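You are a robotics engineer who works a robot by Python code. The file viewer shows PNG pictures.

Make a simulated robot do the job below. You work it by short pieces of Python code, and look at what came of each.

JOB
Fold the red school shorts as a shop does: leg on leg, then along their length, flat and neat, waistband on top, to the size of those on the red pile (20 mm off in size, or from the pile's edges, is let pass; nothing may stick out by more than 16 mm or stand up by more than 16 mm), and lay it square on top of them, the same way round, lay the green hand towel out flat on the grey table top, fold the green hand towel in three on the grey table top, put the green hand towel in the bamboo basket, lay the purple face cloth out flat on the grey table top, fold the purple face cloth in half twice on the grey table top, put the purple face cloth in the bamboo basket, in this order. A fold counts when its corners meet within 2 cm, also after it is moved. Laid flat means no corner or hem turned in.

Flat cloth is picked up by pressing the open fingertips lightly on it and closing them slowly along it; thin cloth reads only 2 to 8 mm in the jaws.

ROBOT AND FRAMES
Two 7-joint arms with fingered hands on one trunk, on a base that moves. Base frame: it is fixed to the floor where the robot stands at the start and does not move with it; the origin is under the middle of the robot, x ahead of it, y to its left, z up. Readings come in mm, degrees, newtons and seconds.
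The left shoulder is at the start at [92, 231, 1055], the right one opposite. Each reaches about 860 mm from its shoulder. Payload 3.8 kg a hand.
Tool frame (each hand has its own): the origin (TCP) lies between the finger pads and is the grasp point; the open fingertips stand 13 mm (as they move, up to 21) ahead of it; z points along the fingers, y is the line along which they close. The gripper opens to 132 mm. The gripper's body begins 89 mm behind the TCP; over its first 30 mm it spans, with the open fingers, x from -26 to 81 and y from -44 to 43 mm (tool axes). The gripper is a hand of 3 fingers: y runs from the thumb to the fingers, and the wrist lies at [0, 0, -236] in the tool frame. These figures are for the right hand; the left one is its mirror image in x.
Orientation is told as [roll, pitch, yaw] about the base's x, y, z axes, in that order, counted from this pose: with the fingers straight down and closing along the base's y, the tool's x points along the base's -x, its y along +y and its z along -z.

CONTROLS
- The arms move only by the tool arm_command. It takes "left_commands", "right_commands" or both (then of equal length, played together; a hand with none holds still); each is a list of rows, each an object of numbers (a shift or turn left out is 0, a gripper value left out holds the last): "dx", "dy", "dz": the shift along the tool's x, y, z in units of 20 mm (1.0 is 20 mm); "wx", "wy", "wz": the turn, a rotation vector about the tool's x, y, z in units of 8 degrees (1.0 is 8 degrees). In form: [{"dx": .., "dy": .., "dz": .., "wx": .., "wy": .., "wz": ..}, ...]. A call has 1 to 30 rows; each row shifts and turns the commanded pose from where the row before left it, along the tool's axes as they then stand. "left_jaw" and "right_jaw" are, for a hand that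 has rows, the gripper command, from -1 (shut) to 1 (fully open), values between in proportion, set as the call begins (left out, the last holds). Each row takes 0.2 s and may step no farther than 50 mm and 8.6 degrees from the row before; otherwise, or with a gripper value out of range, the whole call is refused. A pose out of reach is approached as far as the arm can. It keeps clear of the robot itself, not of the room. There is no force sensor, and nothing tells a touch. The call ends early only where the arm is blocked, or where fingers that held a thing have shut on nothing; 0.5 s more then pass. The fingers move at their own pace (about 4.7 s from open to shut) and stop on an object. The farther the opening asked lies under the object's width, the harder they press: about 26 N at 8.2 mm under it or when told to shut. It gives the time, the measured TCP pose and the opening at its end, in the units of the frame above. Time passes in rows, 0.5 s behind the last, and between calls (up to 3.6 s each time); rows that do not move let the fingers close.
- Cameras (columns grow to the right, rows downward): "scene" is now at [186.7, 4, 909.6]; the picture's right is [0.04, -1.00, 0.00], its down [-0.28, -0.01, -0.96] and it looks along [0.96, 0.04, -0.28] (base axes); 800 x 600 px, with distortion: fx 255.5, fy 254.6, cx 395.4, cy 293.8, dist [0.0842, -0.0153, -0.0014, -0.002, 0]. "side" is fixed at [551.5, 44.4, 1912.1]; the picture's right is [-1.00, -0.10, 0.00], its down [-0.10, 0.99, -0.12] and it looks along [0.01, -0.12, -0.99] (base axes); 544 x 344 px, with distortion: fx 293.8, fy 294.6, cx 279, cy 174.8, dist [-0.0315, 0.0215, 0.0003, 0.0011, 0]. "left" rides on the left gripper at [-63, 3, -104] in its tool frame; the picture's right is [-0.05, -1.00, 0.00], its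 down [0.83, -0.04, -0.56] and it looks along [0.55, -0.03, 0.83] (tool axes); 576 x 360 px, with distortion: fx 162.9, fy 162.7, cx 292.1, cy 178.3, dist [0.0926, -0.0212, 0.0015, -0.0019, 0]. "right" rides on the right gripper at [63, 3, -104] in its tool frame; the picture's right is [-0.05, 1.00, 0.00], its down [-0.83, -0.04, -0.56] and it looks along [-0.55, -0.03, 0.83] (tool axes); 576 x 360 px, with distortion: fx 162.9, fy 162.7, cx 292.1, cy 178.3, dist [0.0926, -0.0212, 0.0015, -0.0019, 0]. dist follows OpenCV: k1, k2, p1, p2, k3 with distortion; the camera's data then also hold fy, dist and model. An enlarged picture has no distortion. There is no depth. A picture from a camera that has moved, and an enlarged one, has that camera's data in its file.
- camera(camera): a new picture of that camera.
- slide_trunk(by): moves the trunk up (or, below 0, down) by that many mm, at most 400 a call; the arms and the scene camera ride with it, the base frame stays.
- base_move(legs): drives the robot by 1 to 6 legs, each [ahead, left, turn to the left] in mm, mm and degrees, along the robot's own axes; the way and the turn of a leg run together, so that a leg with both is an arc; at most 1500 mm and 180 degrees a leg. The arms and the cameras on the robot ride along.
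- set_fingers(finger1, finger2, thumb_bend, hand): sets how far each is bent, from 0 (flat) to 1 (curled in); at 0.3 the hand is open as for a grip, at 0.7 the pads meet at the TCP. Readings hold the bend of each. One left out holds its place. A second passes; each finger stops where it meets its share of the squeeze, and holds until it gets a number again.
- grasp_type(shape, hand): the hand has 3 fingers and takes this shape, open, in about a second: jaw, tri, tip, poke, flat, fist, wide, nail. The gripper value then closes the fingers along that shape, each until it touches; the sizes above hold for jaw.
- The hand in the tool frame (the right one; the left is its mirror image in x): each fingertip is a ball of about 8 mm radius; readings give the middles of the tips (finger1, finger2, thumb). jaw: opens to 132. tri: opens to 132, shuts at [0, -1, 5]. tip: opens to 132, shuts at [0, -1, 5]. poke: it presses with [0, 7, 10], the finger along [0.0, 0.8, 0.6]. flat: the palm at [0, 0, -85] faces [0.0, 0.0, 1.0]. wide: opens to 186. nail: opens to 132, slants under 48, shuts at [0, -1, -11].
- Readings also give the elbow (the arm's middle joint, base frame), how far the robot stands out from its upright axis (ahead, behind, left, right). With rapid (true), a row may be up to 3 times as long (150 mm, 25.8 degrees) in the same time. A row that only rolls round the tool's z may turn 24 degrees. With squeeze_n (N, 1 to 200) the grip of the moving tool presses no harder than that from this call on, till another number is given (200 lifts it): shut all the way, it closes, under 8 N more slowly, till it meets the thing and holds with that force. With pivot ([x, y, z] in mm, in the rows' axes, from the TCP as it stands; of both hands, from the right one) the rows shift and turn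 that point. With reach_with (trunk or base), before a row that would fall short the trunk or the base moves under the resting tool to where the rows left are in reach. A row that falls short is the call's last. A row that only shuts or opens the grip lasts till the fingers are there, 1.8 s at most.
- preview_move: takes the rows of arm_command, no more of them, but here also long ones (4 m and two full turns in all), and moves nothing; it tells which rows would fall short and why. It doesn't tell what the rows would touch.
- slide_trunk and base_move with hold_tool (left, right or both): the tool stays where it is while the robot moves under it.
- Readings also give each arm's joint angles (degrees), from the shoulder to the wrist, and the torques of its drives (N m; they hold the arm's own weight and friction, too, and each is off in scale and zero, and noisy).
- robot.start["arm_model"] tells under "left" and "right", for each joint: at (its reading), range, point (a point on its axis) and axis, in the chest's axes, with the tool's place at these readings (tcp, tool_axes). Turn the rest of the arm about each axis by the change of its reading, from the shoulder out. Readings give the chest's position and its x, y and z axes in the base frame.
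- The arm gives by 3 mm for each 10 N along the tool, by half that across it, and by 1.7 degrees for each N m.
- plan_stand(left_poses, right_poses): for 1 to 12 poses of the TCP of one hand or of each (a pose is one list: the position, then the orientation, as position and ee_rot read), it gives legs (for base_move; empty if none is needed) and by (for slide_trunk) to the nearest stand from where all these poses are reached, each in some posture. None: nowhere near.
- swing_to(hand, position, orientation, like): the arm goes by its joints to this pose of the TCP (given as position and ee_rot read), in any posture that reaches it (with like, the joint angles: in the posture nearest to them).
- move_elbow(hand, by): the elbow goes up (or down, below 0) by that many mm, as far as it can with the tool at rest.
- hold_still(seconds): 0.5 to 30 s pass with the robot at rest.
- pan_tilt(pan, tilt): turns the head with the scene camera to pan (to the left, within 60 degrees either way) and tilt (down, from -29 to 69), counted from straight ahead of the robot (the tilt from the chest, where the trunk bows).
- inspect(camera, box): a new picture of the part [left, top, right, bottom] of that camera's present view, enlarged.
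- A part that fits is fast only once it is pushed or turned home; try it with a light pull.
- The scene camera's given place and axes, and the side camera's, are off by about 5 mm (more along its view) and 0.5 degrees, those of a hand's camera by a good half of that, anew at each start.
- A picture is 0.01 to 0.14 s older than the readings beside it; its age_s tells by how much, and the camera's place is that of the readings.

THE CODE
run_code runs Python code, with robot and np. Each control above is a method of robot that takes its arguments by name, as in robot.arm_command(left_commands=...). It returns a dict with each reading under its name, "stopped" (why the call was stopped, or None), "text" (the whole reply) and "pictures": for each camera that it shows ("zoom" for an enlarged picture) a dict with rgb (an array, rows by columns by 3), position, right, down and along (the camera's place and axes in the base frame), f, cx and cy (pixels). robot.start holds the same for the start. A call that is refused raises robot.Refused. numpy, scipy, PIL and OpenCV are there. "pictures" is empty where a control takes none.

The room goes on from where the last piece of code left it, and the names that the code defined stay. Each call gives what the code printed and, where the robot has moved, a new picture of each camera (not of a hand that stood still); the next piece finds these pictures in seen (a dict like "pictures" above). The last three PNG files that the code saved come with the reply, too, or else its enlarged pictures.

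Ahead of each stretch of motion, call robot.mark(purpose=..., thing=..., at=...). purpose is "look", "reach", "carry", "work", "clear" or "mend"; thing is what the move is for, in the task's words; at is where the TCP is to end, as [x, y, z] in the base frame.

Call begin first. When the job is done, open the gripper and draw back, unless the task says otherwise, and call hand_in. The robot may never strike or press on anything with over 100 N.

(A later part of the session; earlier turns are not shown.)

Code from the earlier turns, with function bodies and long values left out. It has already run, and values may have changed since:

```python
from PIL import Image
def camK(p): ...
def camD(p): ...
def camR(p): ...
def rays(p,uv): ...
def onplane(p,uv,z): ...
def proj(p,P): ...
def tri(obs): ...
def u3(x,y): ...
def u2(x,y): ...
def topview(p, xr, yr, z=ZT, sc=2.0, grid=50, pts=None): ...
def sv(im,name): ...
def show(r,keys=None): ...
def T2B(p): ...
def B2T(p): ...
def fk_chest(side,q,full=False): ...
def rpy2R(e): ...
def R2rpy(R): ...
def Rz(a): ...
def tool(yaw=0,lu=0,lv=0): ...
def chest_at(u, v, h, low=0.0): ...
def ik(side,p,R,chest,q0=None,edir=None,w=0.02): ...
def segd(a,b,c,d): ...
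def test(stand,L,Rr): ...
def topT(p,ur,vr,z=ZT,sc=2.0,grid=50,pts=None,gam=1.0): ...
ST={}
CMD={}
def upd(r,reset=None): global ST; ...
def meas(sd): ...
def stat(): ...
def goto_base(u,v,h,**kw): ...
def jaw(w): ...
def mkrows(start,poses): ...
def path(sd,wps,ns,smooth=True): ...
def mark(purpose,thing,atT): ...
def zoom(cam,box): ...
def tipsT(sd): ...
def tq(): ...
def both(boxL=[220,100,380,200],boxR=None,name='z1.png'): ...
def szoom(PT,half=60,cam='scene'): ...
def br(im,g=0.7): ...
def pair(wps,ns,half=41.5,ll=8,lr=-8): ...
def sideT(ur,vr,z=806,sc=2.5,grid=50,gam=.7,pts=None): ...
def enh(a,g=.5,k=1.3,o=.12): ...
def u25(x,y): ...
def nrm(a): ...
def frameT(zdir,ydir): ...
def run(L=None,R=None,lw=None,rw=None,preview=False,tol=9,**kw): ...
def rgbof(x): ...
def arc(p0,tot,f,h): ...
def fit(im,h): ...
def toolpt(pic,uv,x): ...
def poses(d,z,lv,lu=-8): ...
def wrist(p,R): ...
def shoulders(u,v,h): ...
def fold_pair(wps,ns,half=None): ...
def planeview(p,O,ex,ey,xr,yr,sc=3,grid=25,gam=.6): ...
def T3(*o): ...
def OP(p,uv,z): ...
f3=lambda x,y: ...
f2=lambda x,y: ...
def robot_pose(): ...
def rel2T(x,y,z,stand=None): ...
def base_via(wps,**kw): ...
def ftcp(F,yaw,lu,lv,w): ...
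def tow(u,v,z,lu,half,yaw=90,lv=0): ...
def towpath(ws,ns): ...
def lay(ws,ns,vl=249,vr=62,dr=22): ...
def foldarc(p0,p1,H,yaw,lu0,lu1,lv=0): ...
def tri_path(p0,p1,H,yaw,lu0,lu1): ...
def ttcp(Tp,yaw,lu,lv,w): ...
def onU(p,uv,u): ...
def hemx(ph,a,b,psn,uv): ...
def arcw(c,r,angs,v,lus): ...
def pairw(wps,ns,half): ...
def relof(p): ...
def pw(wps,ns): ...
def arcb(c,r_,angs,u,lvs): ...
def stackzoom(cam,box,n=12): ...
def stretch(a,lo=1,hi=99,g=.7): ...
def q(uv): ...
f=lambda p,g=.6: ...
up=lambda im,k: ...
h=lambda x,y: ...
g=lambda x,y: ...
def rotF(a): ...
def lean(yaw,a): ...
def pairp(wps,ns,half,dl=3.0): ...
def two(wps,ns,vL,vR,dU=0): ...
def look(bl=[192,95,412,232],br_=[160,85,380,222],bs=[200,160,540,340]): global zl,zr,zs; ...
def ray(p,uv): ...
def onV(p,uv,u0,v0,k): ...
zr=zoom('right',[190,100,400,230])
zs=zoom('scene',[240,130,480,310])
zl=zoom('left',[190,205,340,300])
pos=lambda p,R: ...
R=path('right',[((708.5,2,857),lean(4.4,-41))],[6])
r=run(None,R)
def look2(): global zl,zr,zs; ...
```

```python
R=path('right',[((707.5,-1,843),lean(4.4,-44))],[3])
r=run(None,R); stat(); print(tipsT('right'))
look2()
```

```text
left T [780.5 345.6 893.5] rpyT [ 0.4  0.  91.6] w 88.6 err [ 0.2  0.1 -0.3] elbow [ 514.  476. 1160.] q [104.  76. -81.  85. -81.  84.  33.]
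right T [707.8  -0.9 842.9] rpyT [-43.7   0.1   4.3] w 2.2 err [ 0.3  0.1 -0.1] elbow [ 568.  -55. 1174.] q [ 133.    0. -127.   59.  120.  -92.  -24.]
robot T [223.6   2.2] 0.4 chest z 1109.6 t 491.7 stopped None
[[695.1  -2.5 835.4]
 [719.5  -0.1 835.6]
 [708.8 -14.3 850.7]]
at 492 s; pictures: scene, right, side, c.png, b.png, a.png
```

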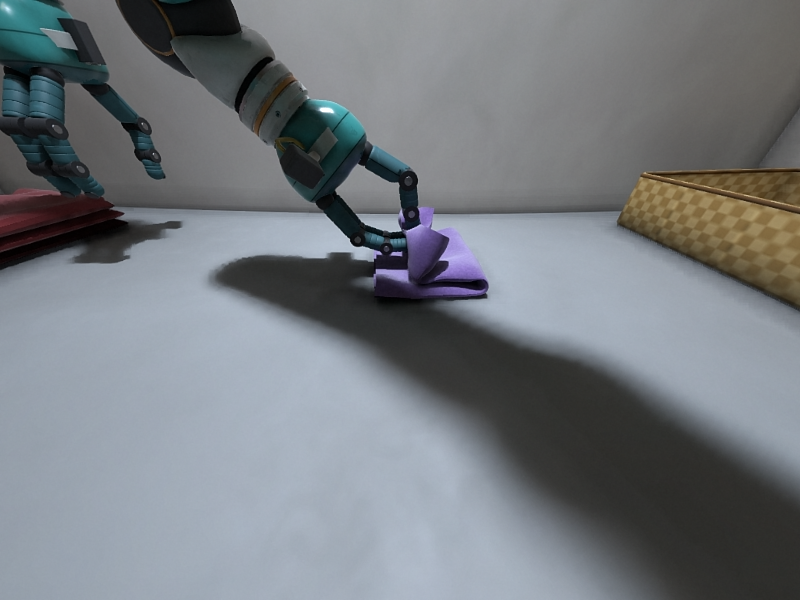

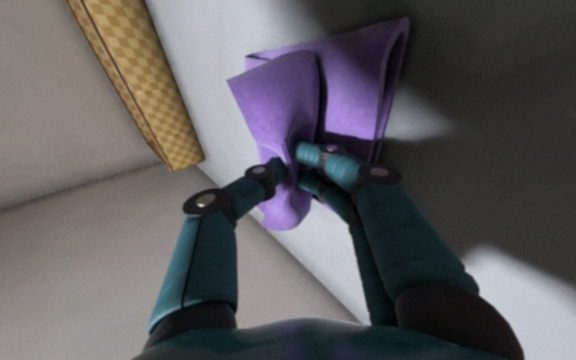

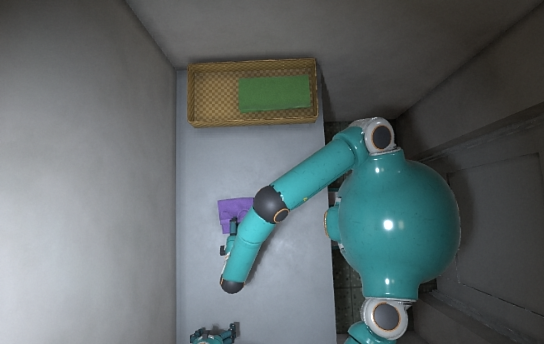

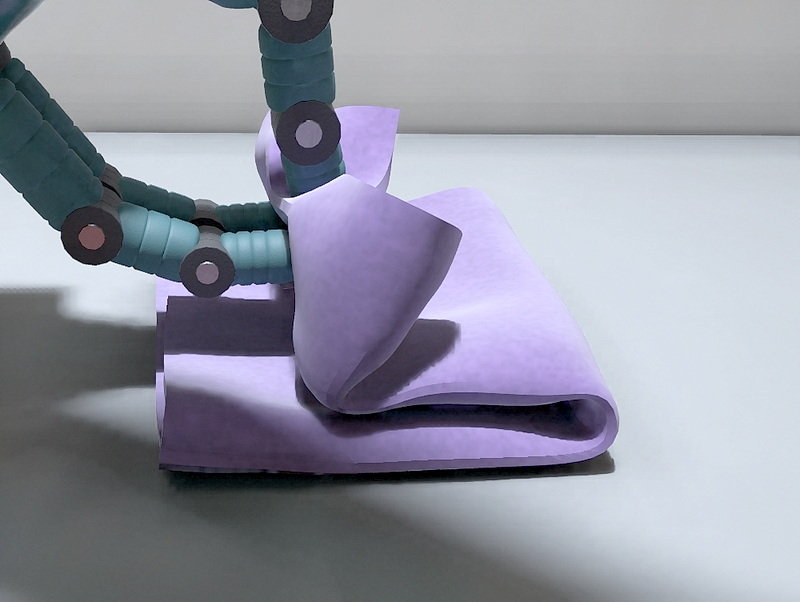

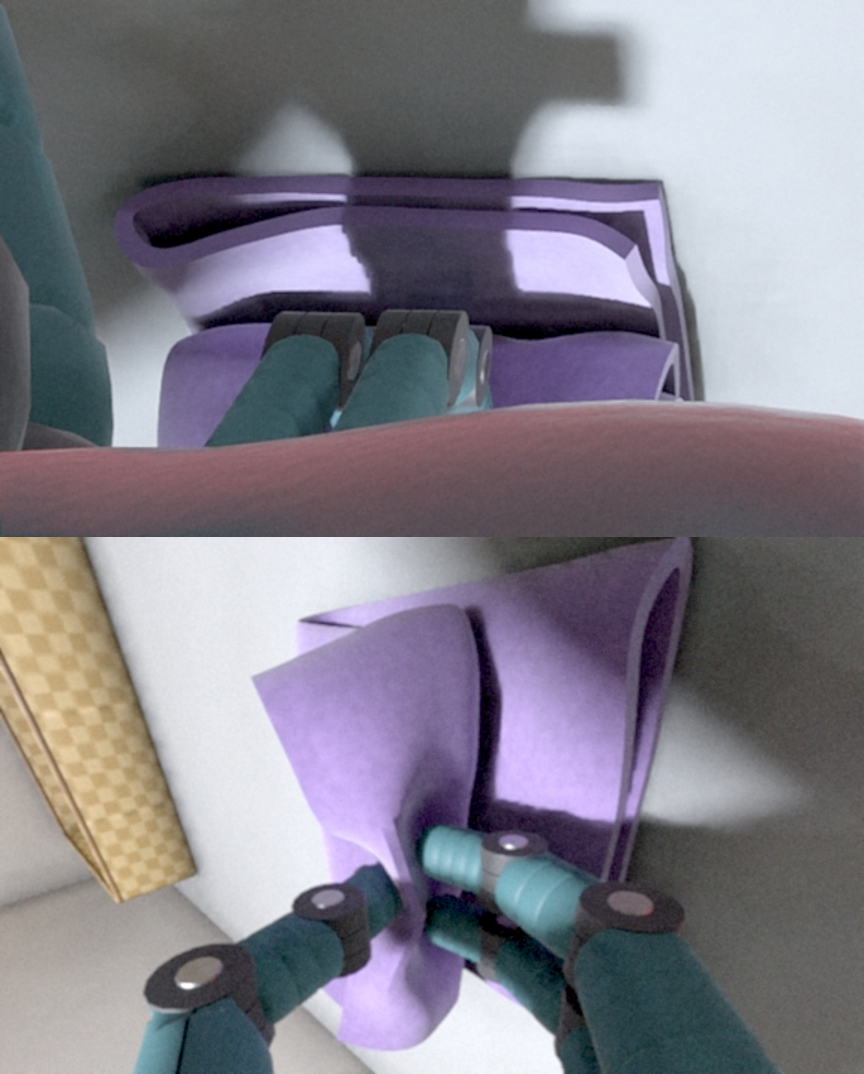

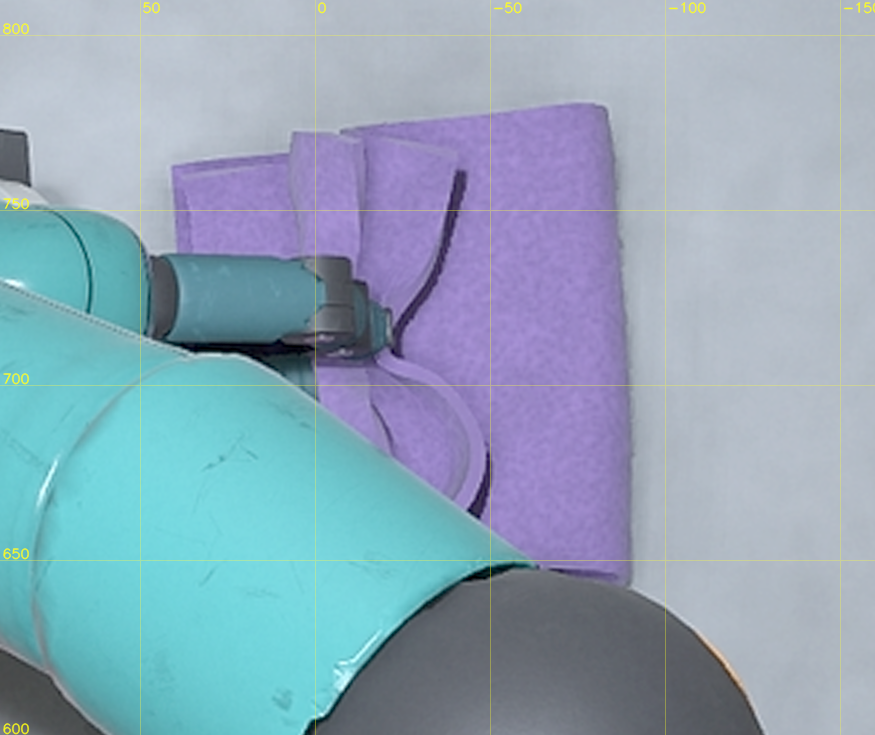

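```python
mark('clear','purple face cloth',(706,30,865))
def fl(F,a,w,yaw=4.4):
    R=lean(yaw,a); return (np.array(F,float)-B2T(R@np.array([0,(w+16)/2,5.])),R)
p1=fl((706.5,12,833),-42,46)
print(p1[0])
R=path('right',[p1],[8])
r=run(None,R,rw=46); stat(); print(tipsT('right'))
look2()
```

```text
[708.   -7.6 857.5]
left T [780.5 345.7 893.4] rpyT [ 0.4  0.  91.6] w 88.6 err [ 0.2  0.2 -0.4] elbow [ 514.  476. 1160.] q [104.  76. -81.  85. -81.  84.  33.]
right T [708.4  -7.7 857.4] rpyT [-42.2   0.    4.4] w 46.7 err [ 0.4 -0.  -0.1] elbow [ 572.  -68. 1194.] q [ 135.    4. -126.   64.  120.  -91.  -23.]
robot T [223.6   2.2] 0.4 chest z 1109.6 t 493.9 stopped None
[[694.6  10.4 832.6]
 [718.7  12.8 832.3]
 [710.6 -33.7 875.9]]
at 494 s; pictures: scene, right, side, c.png, b.png, a.png
```

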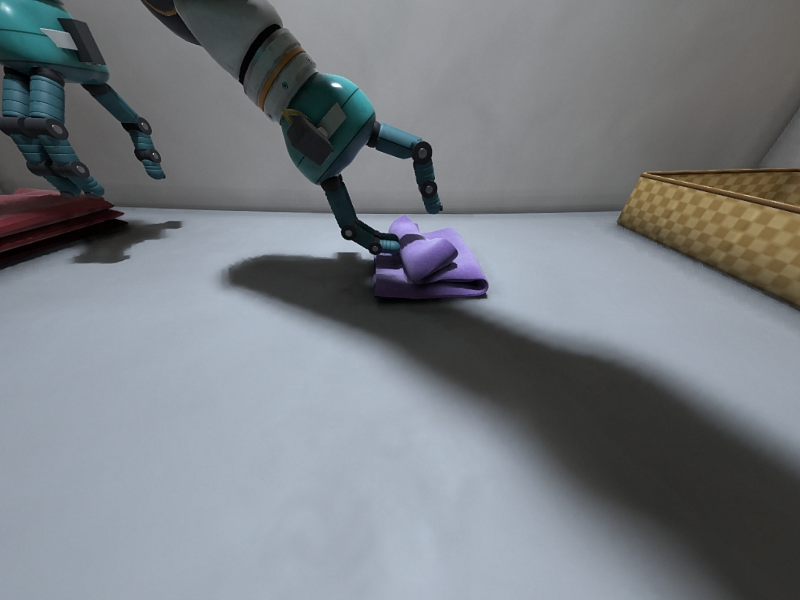

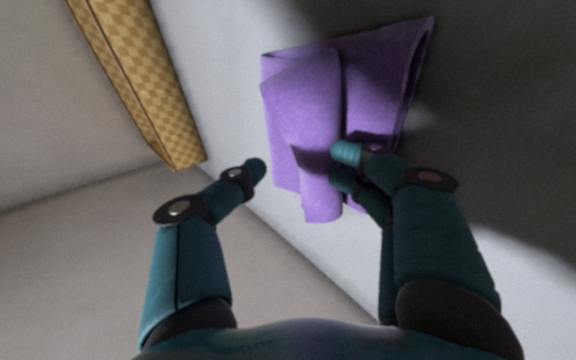

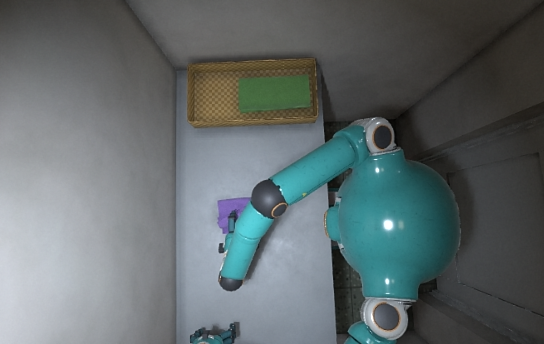

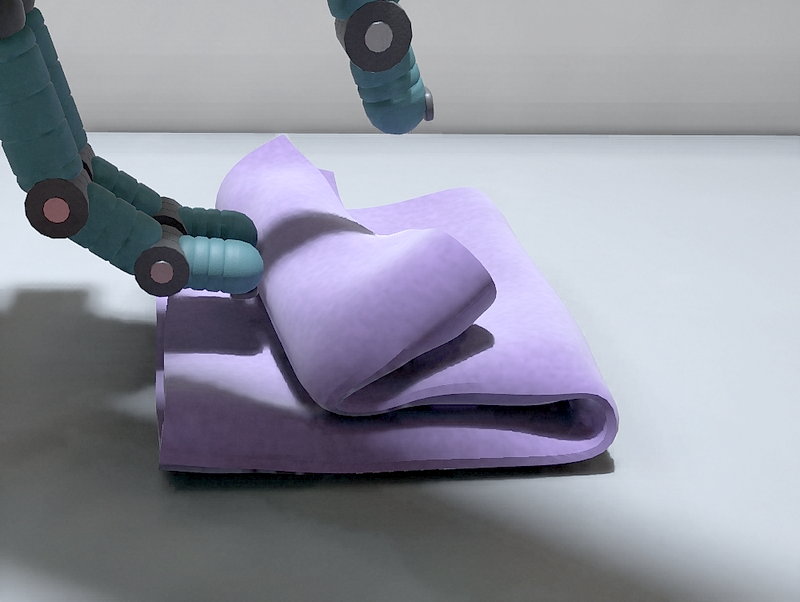

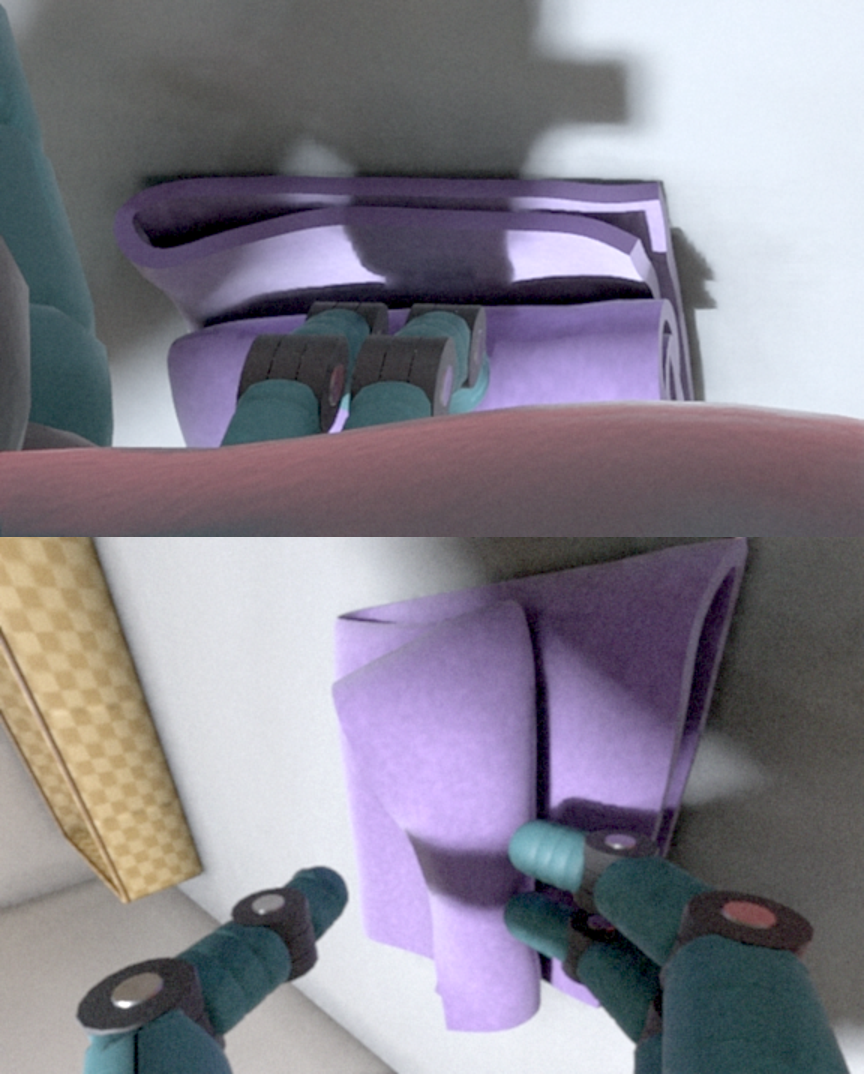

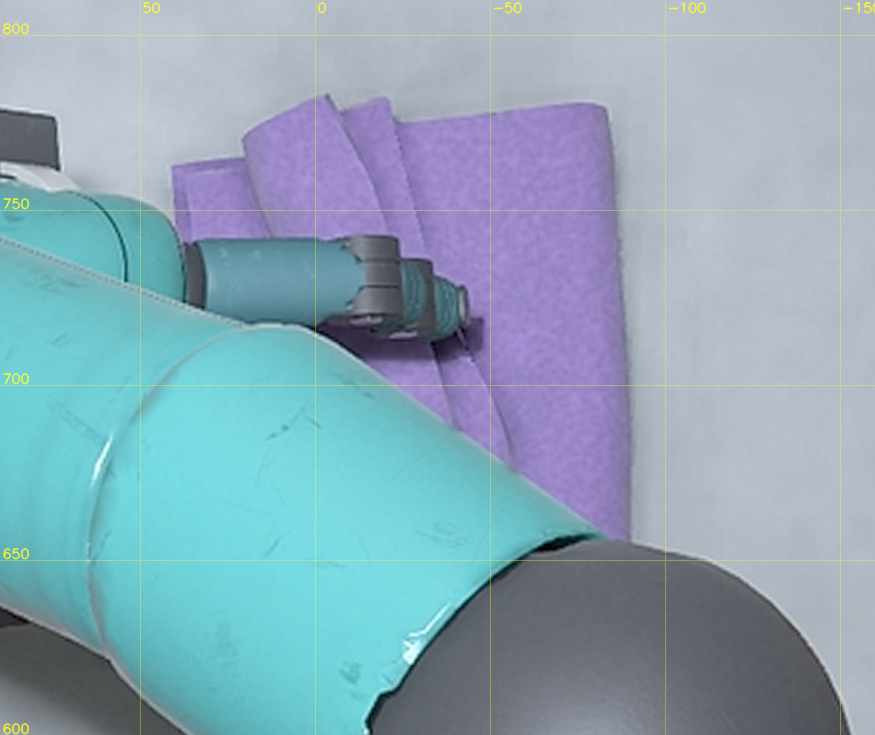

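```python
mark('mend','purple face cloth',(690,-11,853))
R=path('right',[((705,2,867.5),lean(4.4,-22)),((695,-10,864),lean(4.4,-3)),((690,-12,856),lean(4.4,5))],[5,4,2])
r=run(None,R,rw=100); stat(); print(tipsT('right'))
look2()
```

```text
left T [780.4 346.  893.5] rpyT [ 0.4  0.  91.6] w 88.6 err [ 0.2  0.4 -0.3] elbow [ 514.  476. 1160.] q [104.  76. -81.  85. -81.  84.  33.]
right T [689.9 -11.5 855.5] rpyT [ 5.1 -0.   4.5] w 99.7 err [-0.1  0.5 -0.5] elbow [ 594. -266. 1250.] q [ 134.   41. -116.  101.  116.  -51.  -22.]
robot T [223.6   2.2] 0.4 chest z 1110.6 t 496.7 stopped None
[[673.6  44.4 854.2]
 [697.6  47.4 855.7]
 [694.2 -69.9 846.5]]
at 497 s; pictures: scene, right, side, c.png, b.png, a.png
```

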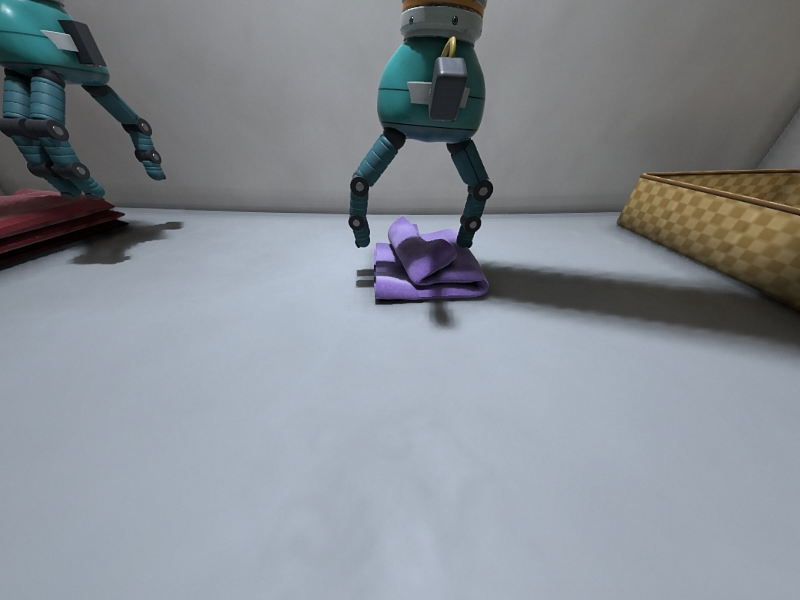

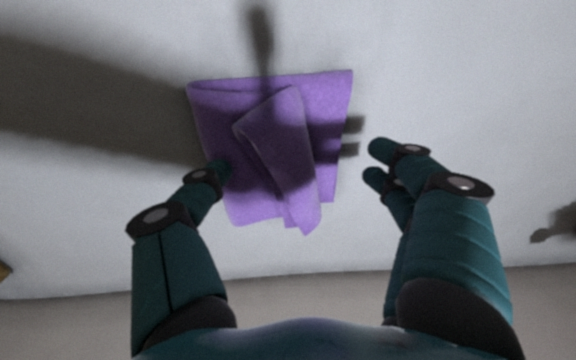

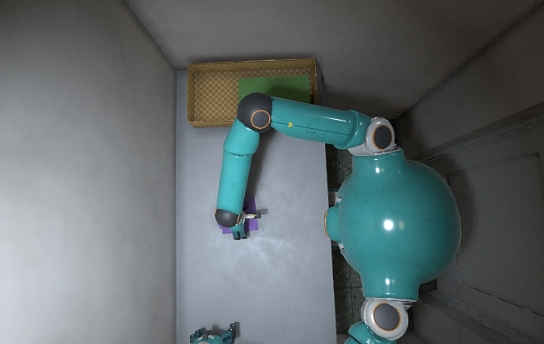

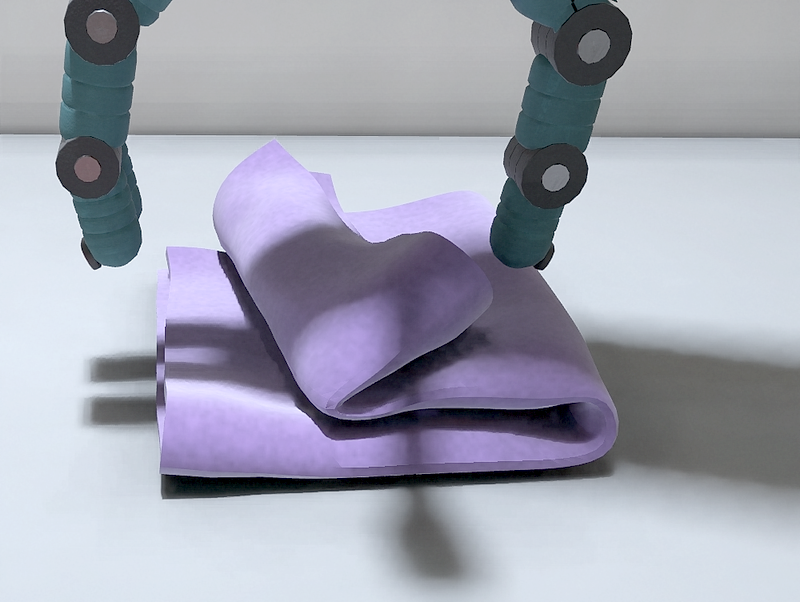

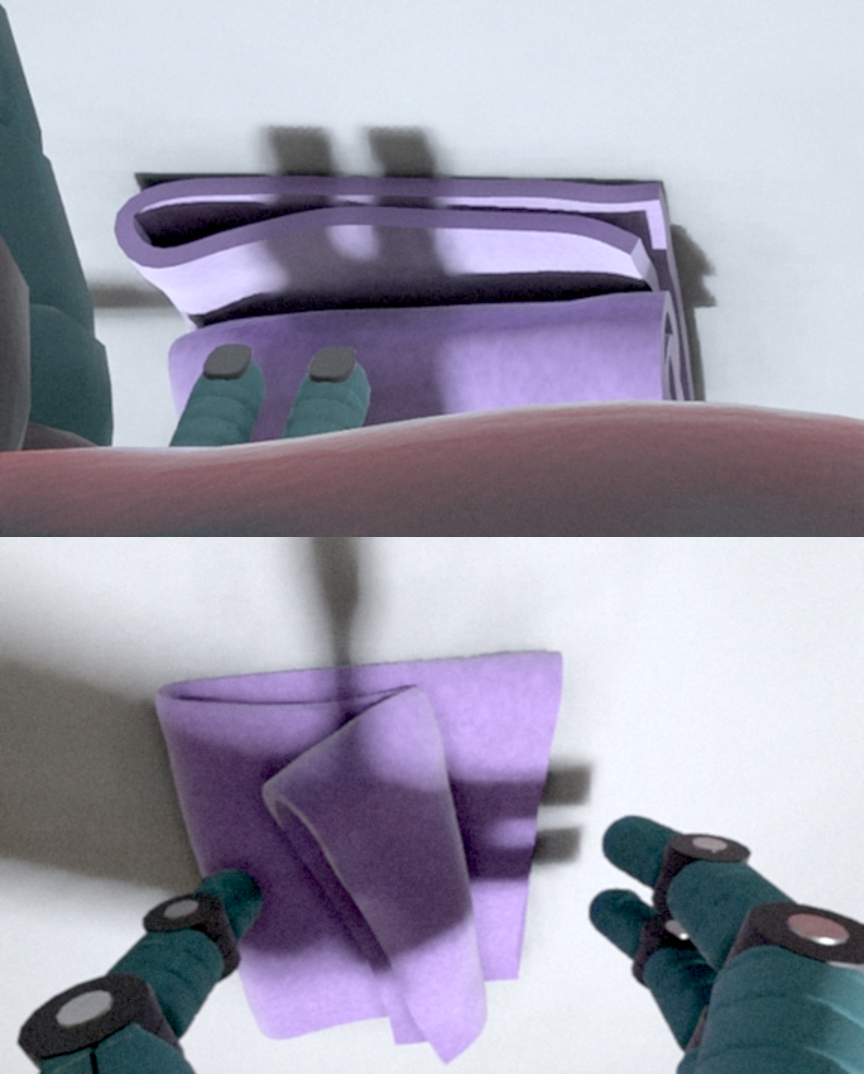

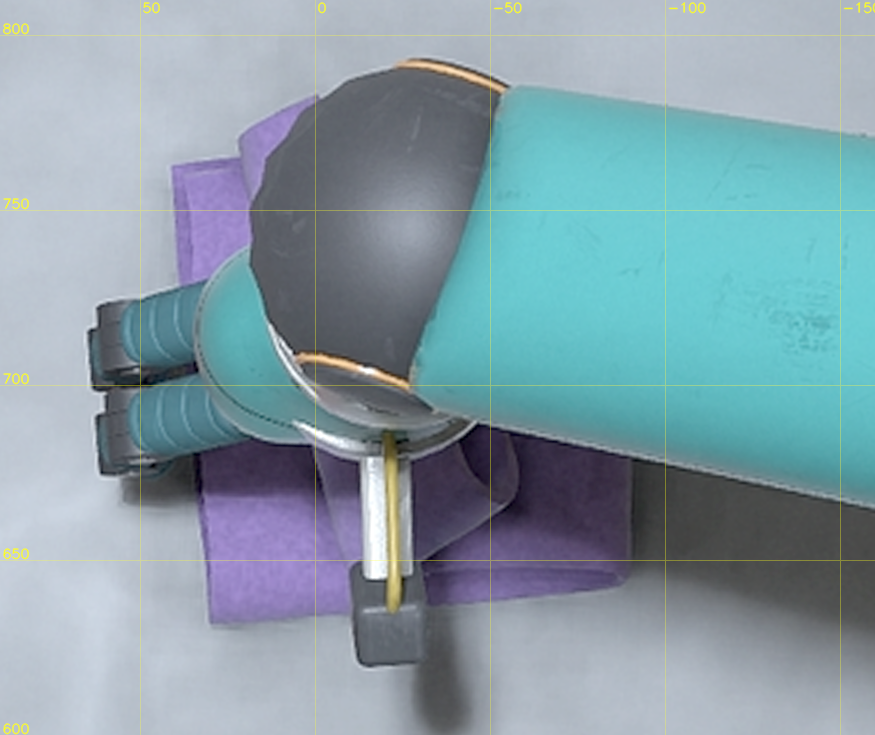

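```python
print('corner',T3((zr,(175.3,168.7)),(zs,(492,300))))
print('kink',T3((zr,(280,100)),(zs,(335,412))))
print('roll near',T3((zr,(105,104)),(zs,(618,428))))
print('TR',T3((zr,(297,350)),(zs,(276,138))))
print('BR',T3((zr,(263,338)),(zs,(331,174))))
z2=zoom('right',[200,70,340,245]); sv(np.array(Image.fromarray(f(z2)).resize((z2['rgb'].shape[1]*2,z2['rgb'].shape[0]*2),Image.BICUBIC)),'b.png')
z3=zoom('scene',[395,205,495,305]); sv(f(z3),'c.png')
print(z2['rgb'].shape,z3['rgb'].shape)
```

```text
corner (array([663., -55., 840.]), [1.9, 1.9])
kink (array([638., -11., 822.]), [3.4, 3.4])
roll near (array([642., -88., 813.]), [1.8, 1.8])
TR (array([768.,   1., 852.]), [3.0, 3.0])
BR (array([774., -19., 837.]), [3.0, 3.0])
(358, 576, 3) (602, 800, 3)
at 497 s; pictures: b.png, c.png
```

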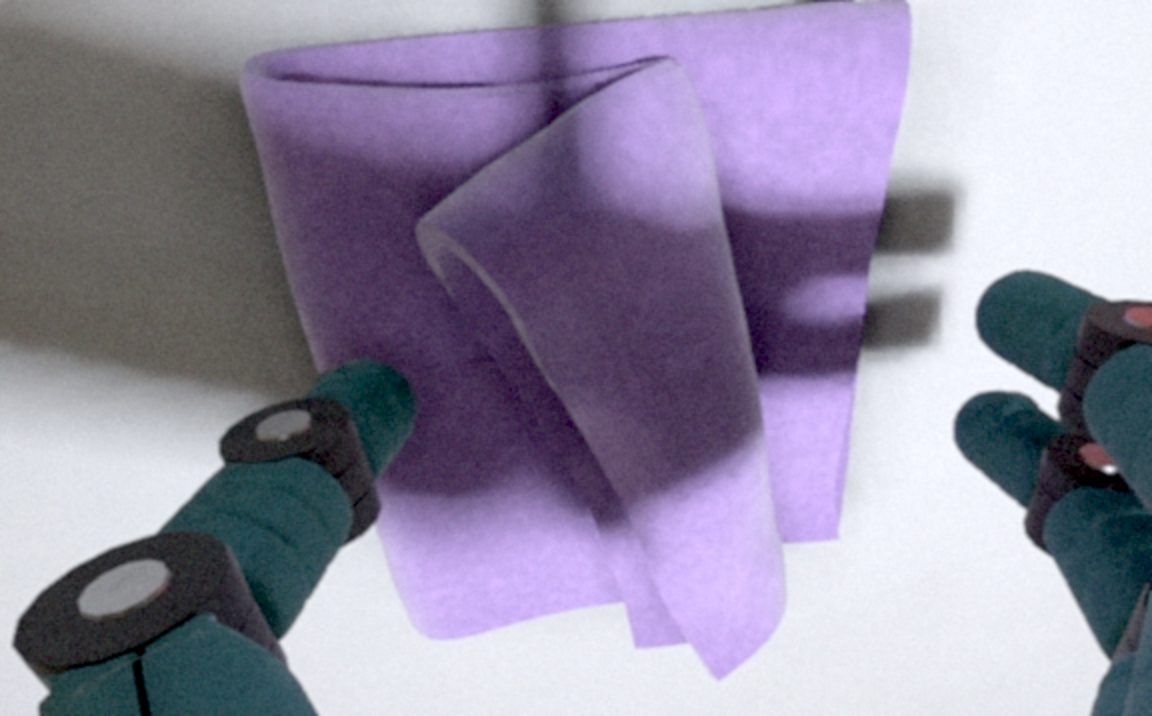

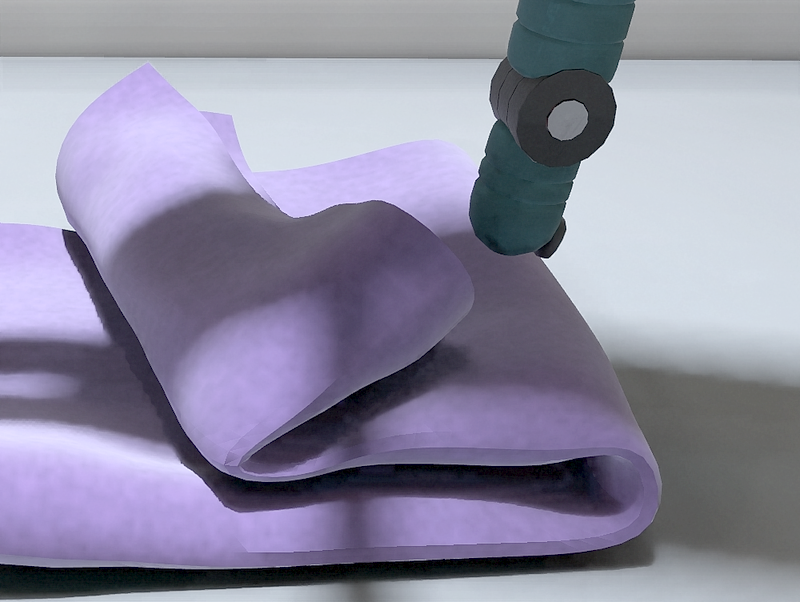

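```python
def th(P,a,w,yaw=4.4):
    R=lean(yaw,a); return (np.array(P,float)-B2T(R@np.array([0,-(w+16)/2-1,4.])),R)
mark('mend','purple face cloth',th((664,20,854),20,100)[0])
R=path('right',[th((676,-68,840),18,100),th((674,-50,839),20,100),th((670,-26,849),20,100),th((666,-2,855),20,100),th((664,20,854),20,100)],[3,2,3,3,3])
r=run(None,R); stat(); print(tipsT('right'))
look2()
```

```text
left T [780.4 345.8 893.5] rpyT [ 0.4  0.  91.6] w 88.6 err [ 0.1  0.2 -0.3] elbow [ 514.  476. 1159.] q [104.  76. -81.  85. -81.  84.  33.]
right T [659.5  74.1 877.8] rpyT [19.9  0.   4.5] w 99.7 err [-0.3  0.2 -0.1] elbow [ 597. -257. 1245.] q [ 134.   40. -110.  104.  117.  -40.  -18.]
robot T [223.6   2.2] 0.4 chest z 1109.0 t 500.0 stopped None
[[643.3 128.5 891.1]
 [667.4 131.1 892.8]
 [663.5  20.  854.1]]
at 500 s; pictures: scene, right, side, c.png, b.png, a.png
```

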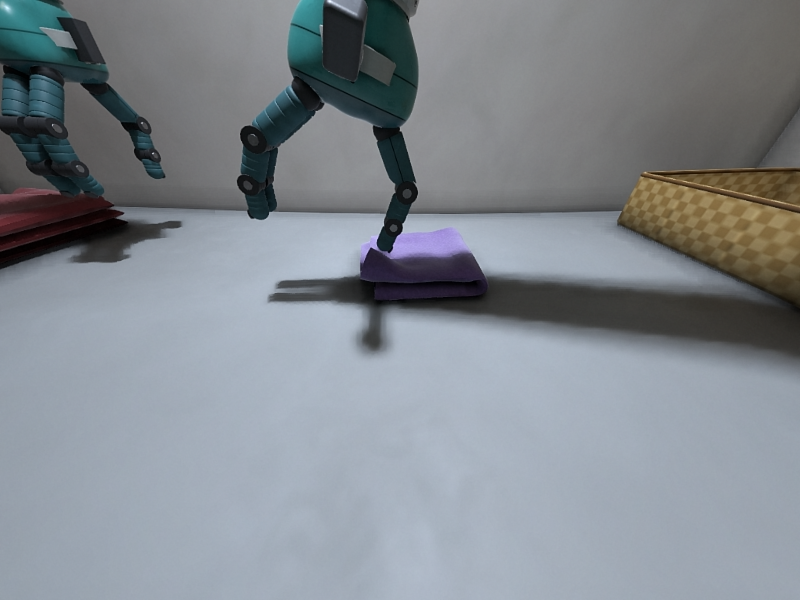

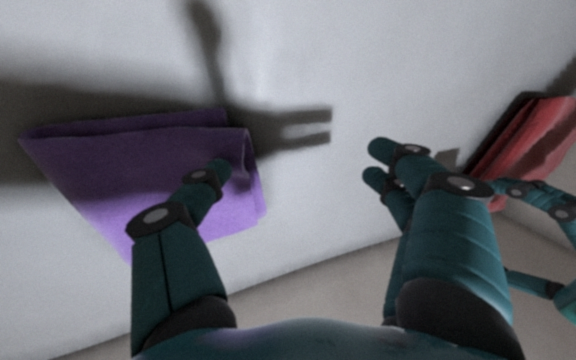

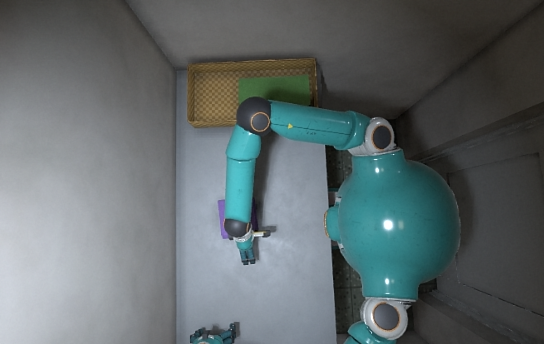

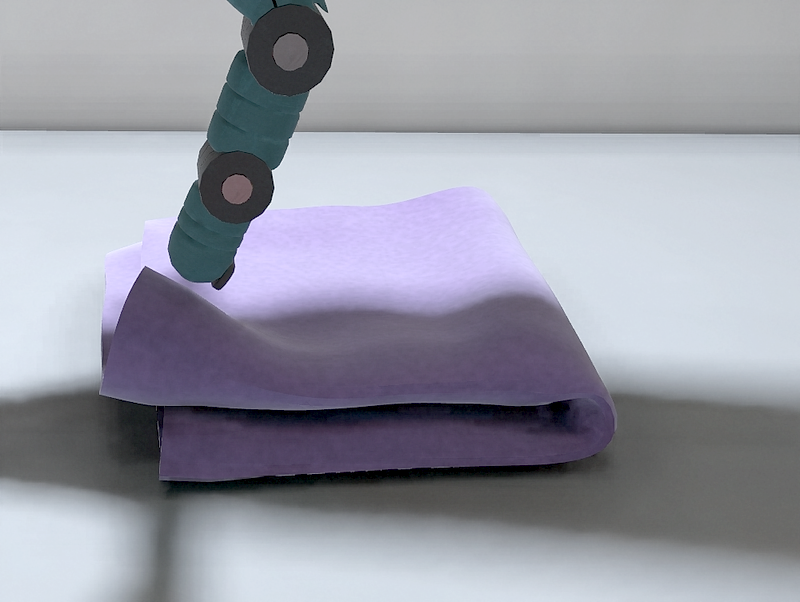

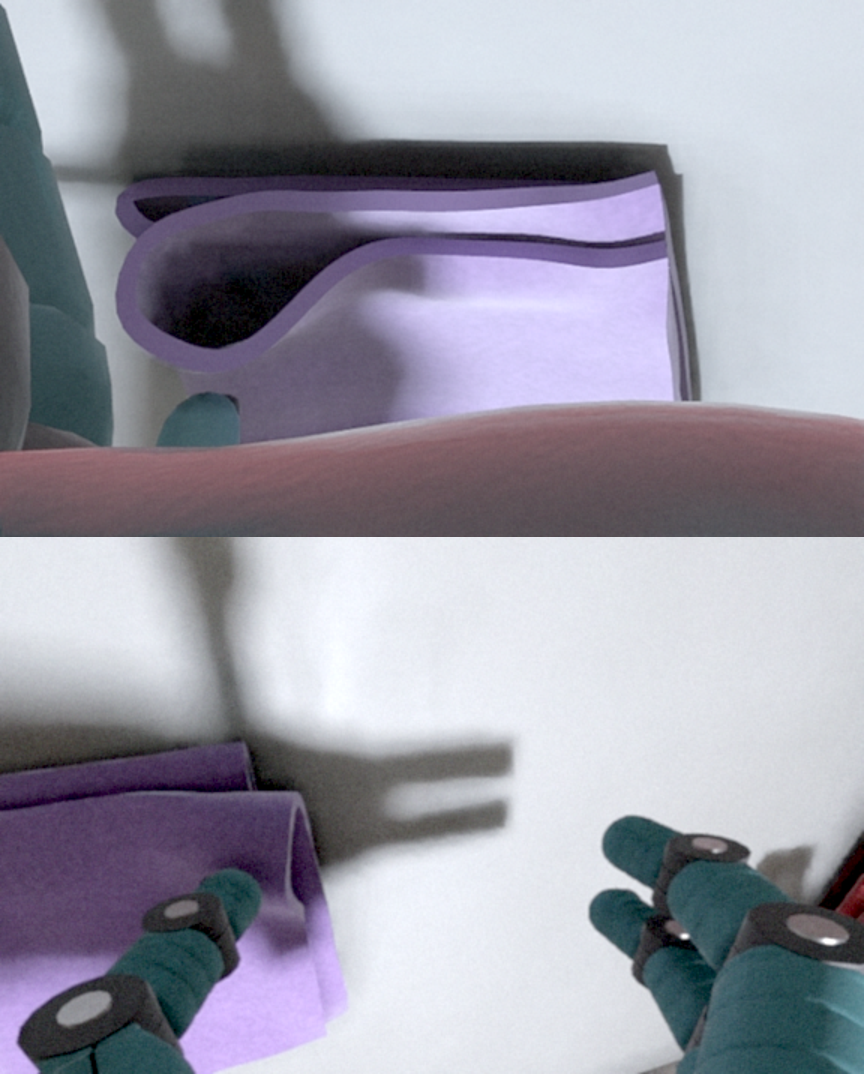

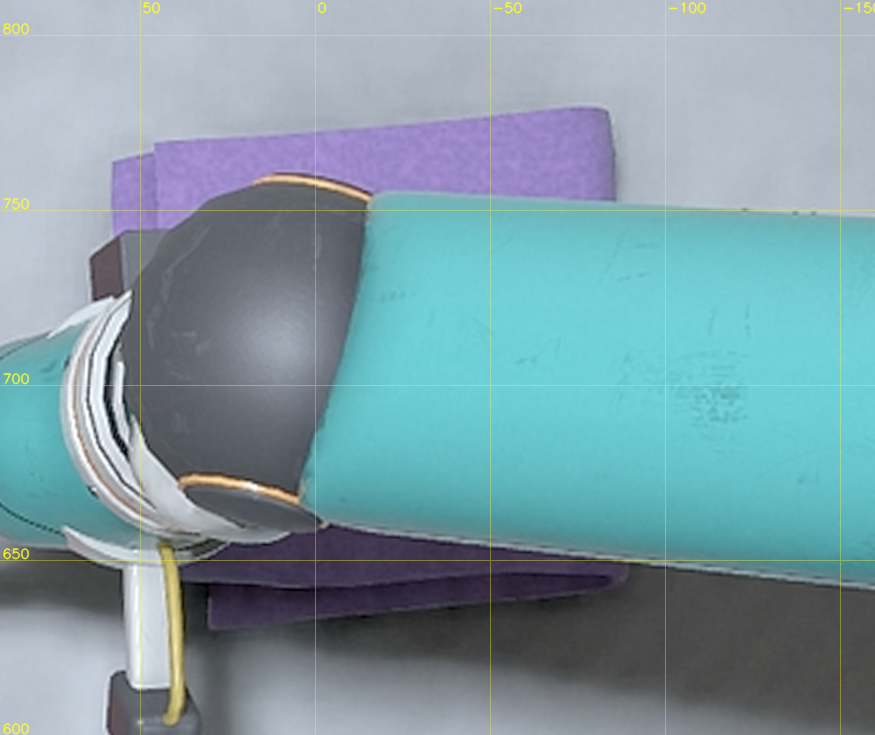

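```python
mark('mend','purple face cloth',(704,32,832))
R=path('right',[th((680,22,868),5,78),th((700,32,860),-20,50),th((706,36,848),-35,30)],[4,5,4])
r=run(None,R,rw=30); stat(); print(tipsT('right'))
def look3(bs=[325,200,455,298],br_=[190,40,400,240]):
    global zs,zl,zr
    zs=zoom('scene',bs); sv(f(zs),'c.png')
    zl=zoom('left',[195,250,295,312]); zr=zoom('right',br_)
    sv(np.array(Image.fromarray(f(zr)).resize((1152,int(zr['rgb'].shape[0]*2)),Image.BICUBIC)),'b.png')
    im=sideT((600,810),(-160,90),z=815,sc=3.5,grid=50); sv(im,'a.png')
look3()
```

```text
left T [780.3 345.8 893.5] rpyT [ 0.4  0.  91.6] w 88.6 err [ 0.   0.2 -0.3] elbow [ 514.  475. 1160.] q [104.  76. -81.  85. -81.  84.  33.]
right T [703.7  58.9 837.1] rpyT [-35.2   0.1   4.4] w 29.8 err [-0.7  1.1 -0.4] elbow [ 557.  -37. 1161.] q [ 132.   -4. -123.   50.  122.  -91.  -26.]
robot T [223.6   2.2] 0.4 chest z 1110.6 t 503.0 stopped None
[[690.9  74.1 819.8]
 [714.5  76.1 820.2]
 [704.5  37.1 847.4]]
at 503 s; pictures: scene, right, side, c.png, b.png, a.png
```

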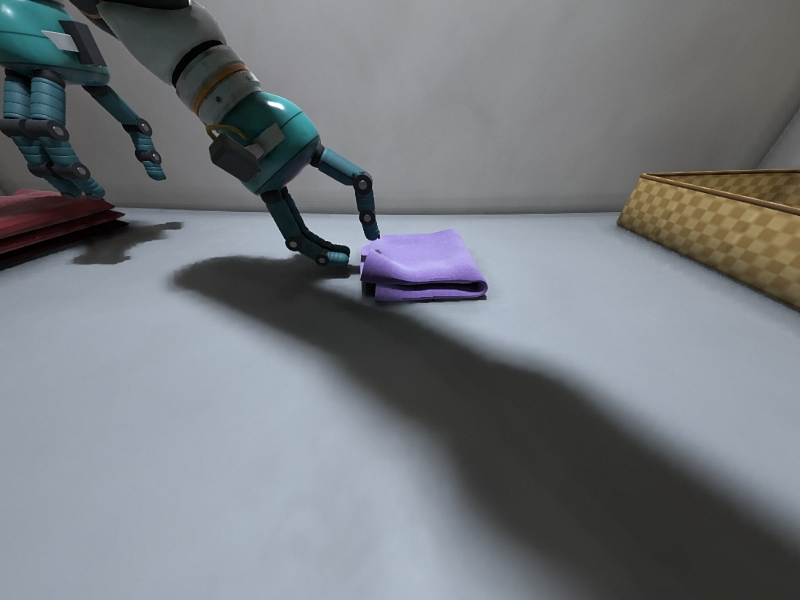

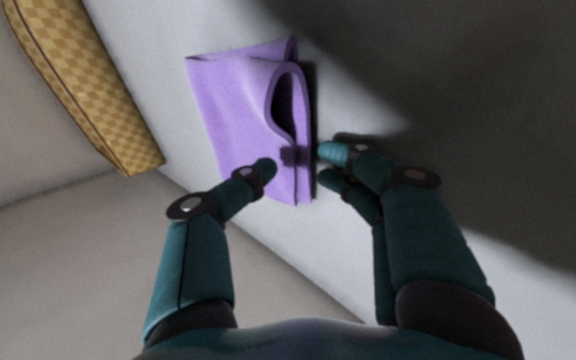

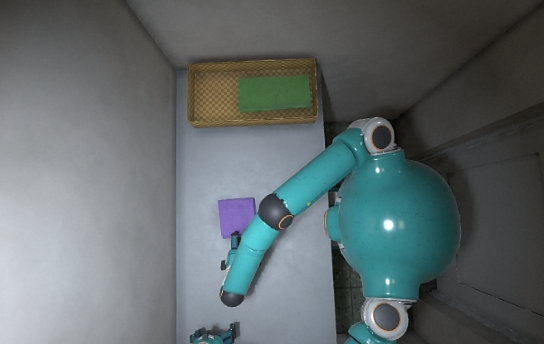

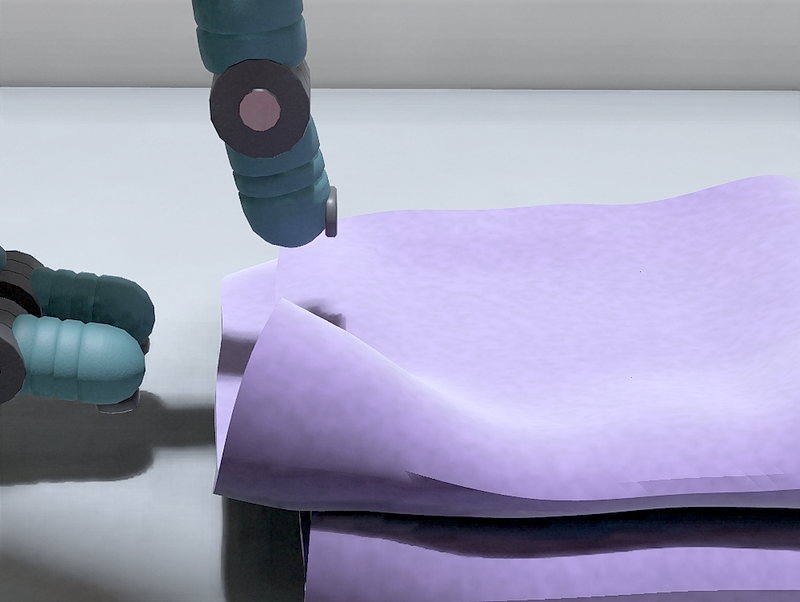

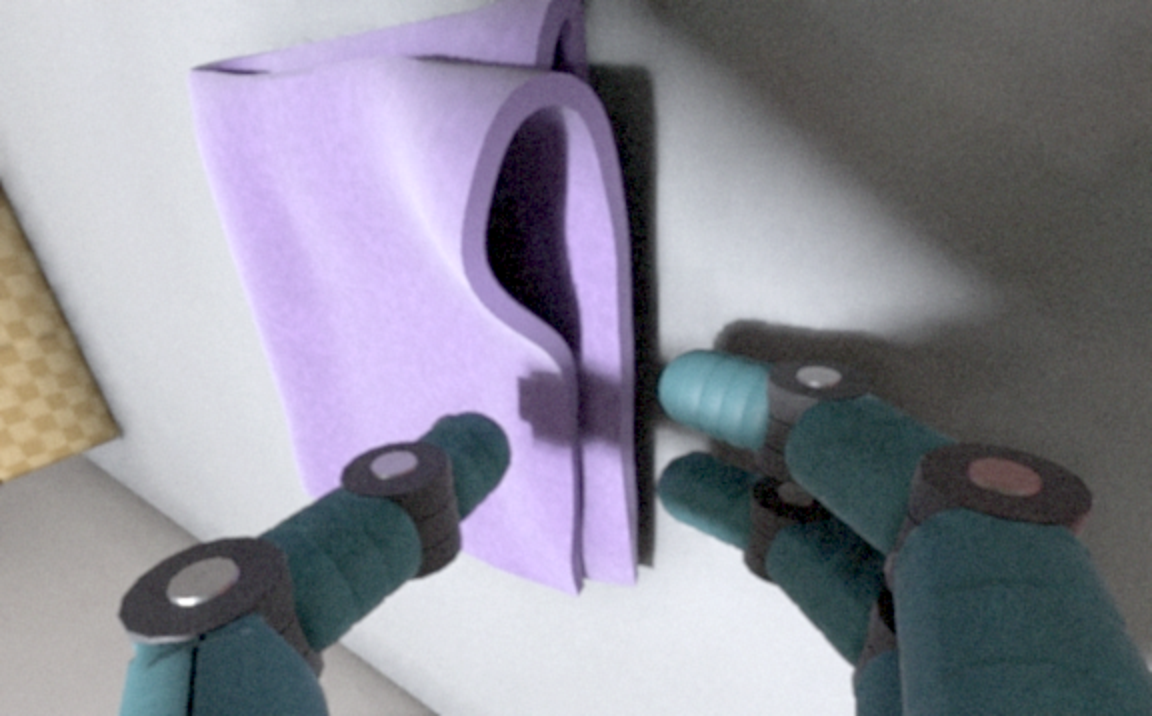

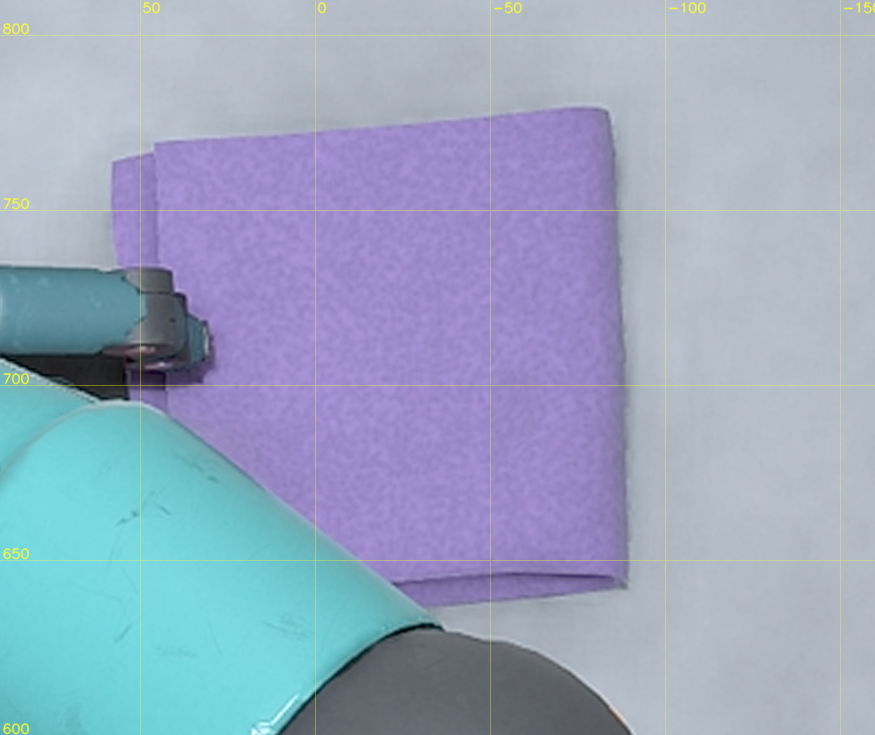

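```python
for nm,uv,v0 in [('inner bot',(634,330),52),('inner bot',(636,400),53.5),('inner bot',(637,470),55),('inner top',(622,400),53.5),('TR',(637,583),57.5),('outer bot',(582,400),42),('outer top',(574,400),42),('BR',(579,595),45)]:
    print(nm,onV(zr,(uv[0]/2,uv[1]/2),700,v0,0))
print(T3((zr,(630/2,585/2)),(zs,(222,277))),T3((zr,(577/2,596/2)),(zs,(280,218))))
print('finger ball',onV(zr,(700/2,390/2),700,74.1,0))
zl=zoom('left',[195,250,295,312]); sv(f(zl),'a.png')
```

```text
inner bot [689.4  52.  800.4]
inner bot [707.7  53.5 799. ]
inner bot [729.1  55.  797.6]
inner top [704.7  53.5 806.2]
TR [773.   57.5 794.6]
outer bot [708.2  42.  806.2]
outer top [706.8  42.  809.7]
BR [773.9  45.  809. ]
(array([763.,  60., 807.]), [1.2, 1.2]) (array([767.,  47., 818.]), [3.2, 3.2])
finger ball [694.1  74.1 810.5]
at 503 s; pictures: a.png
```

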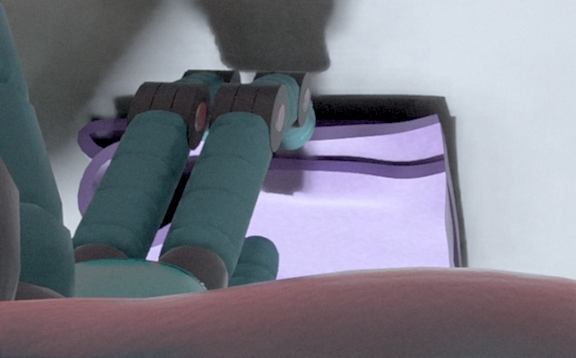

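```python
R=path('right',[fl((703,65,813.5),-35,30),fl((703,58,813.7),-35,30),fl((703.5,52,819.5),-37,30),fl((704,43,825),-40,30),fl((705,31,827),-42,30)],[2,1,2,2,2])
r=run(None,R); stat(); print(tipsT('right'))
look3()
```

```text
left T [780.4 345.8 893.5] rpyT [ 0.4  0.  91.6] w 88.6 err [ 0.1  0.2 -0.3] elbow [ 514.  475. 1160.] q [104.  76. -81.  85. -81.  84.  33.]
right T [706.4  18.6 846.7] rpyT [-42.    0.    4.4] w 29.9 err [0.3 1.3 0.6] elbow [ 564.  -49. 1171.] q [ 132.   -2. -125.   56.  120.  -94.  -25.]
robot T [223.6   2.2] 0.4 chest z 1110.6 t 505.2 stopped None
[[693.8  31.5 827.6]
 [717.4  33.6 828. ]
 [707.1  -1.9 859.5]]
at 505 s; pictures: scene, right, side, c.png, b.png, a.png
```

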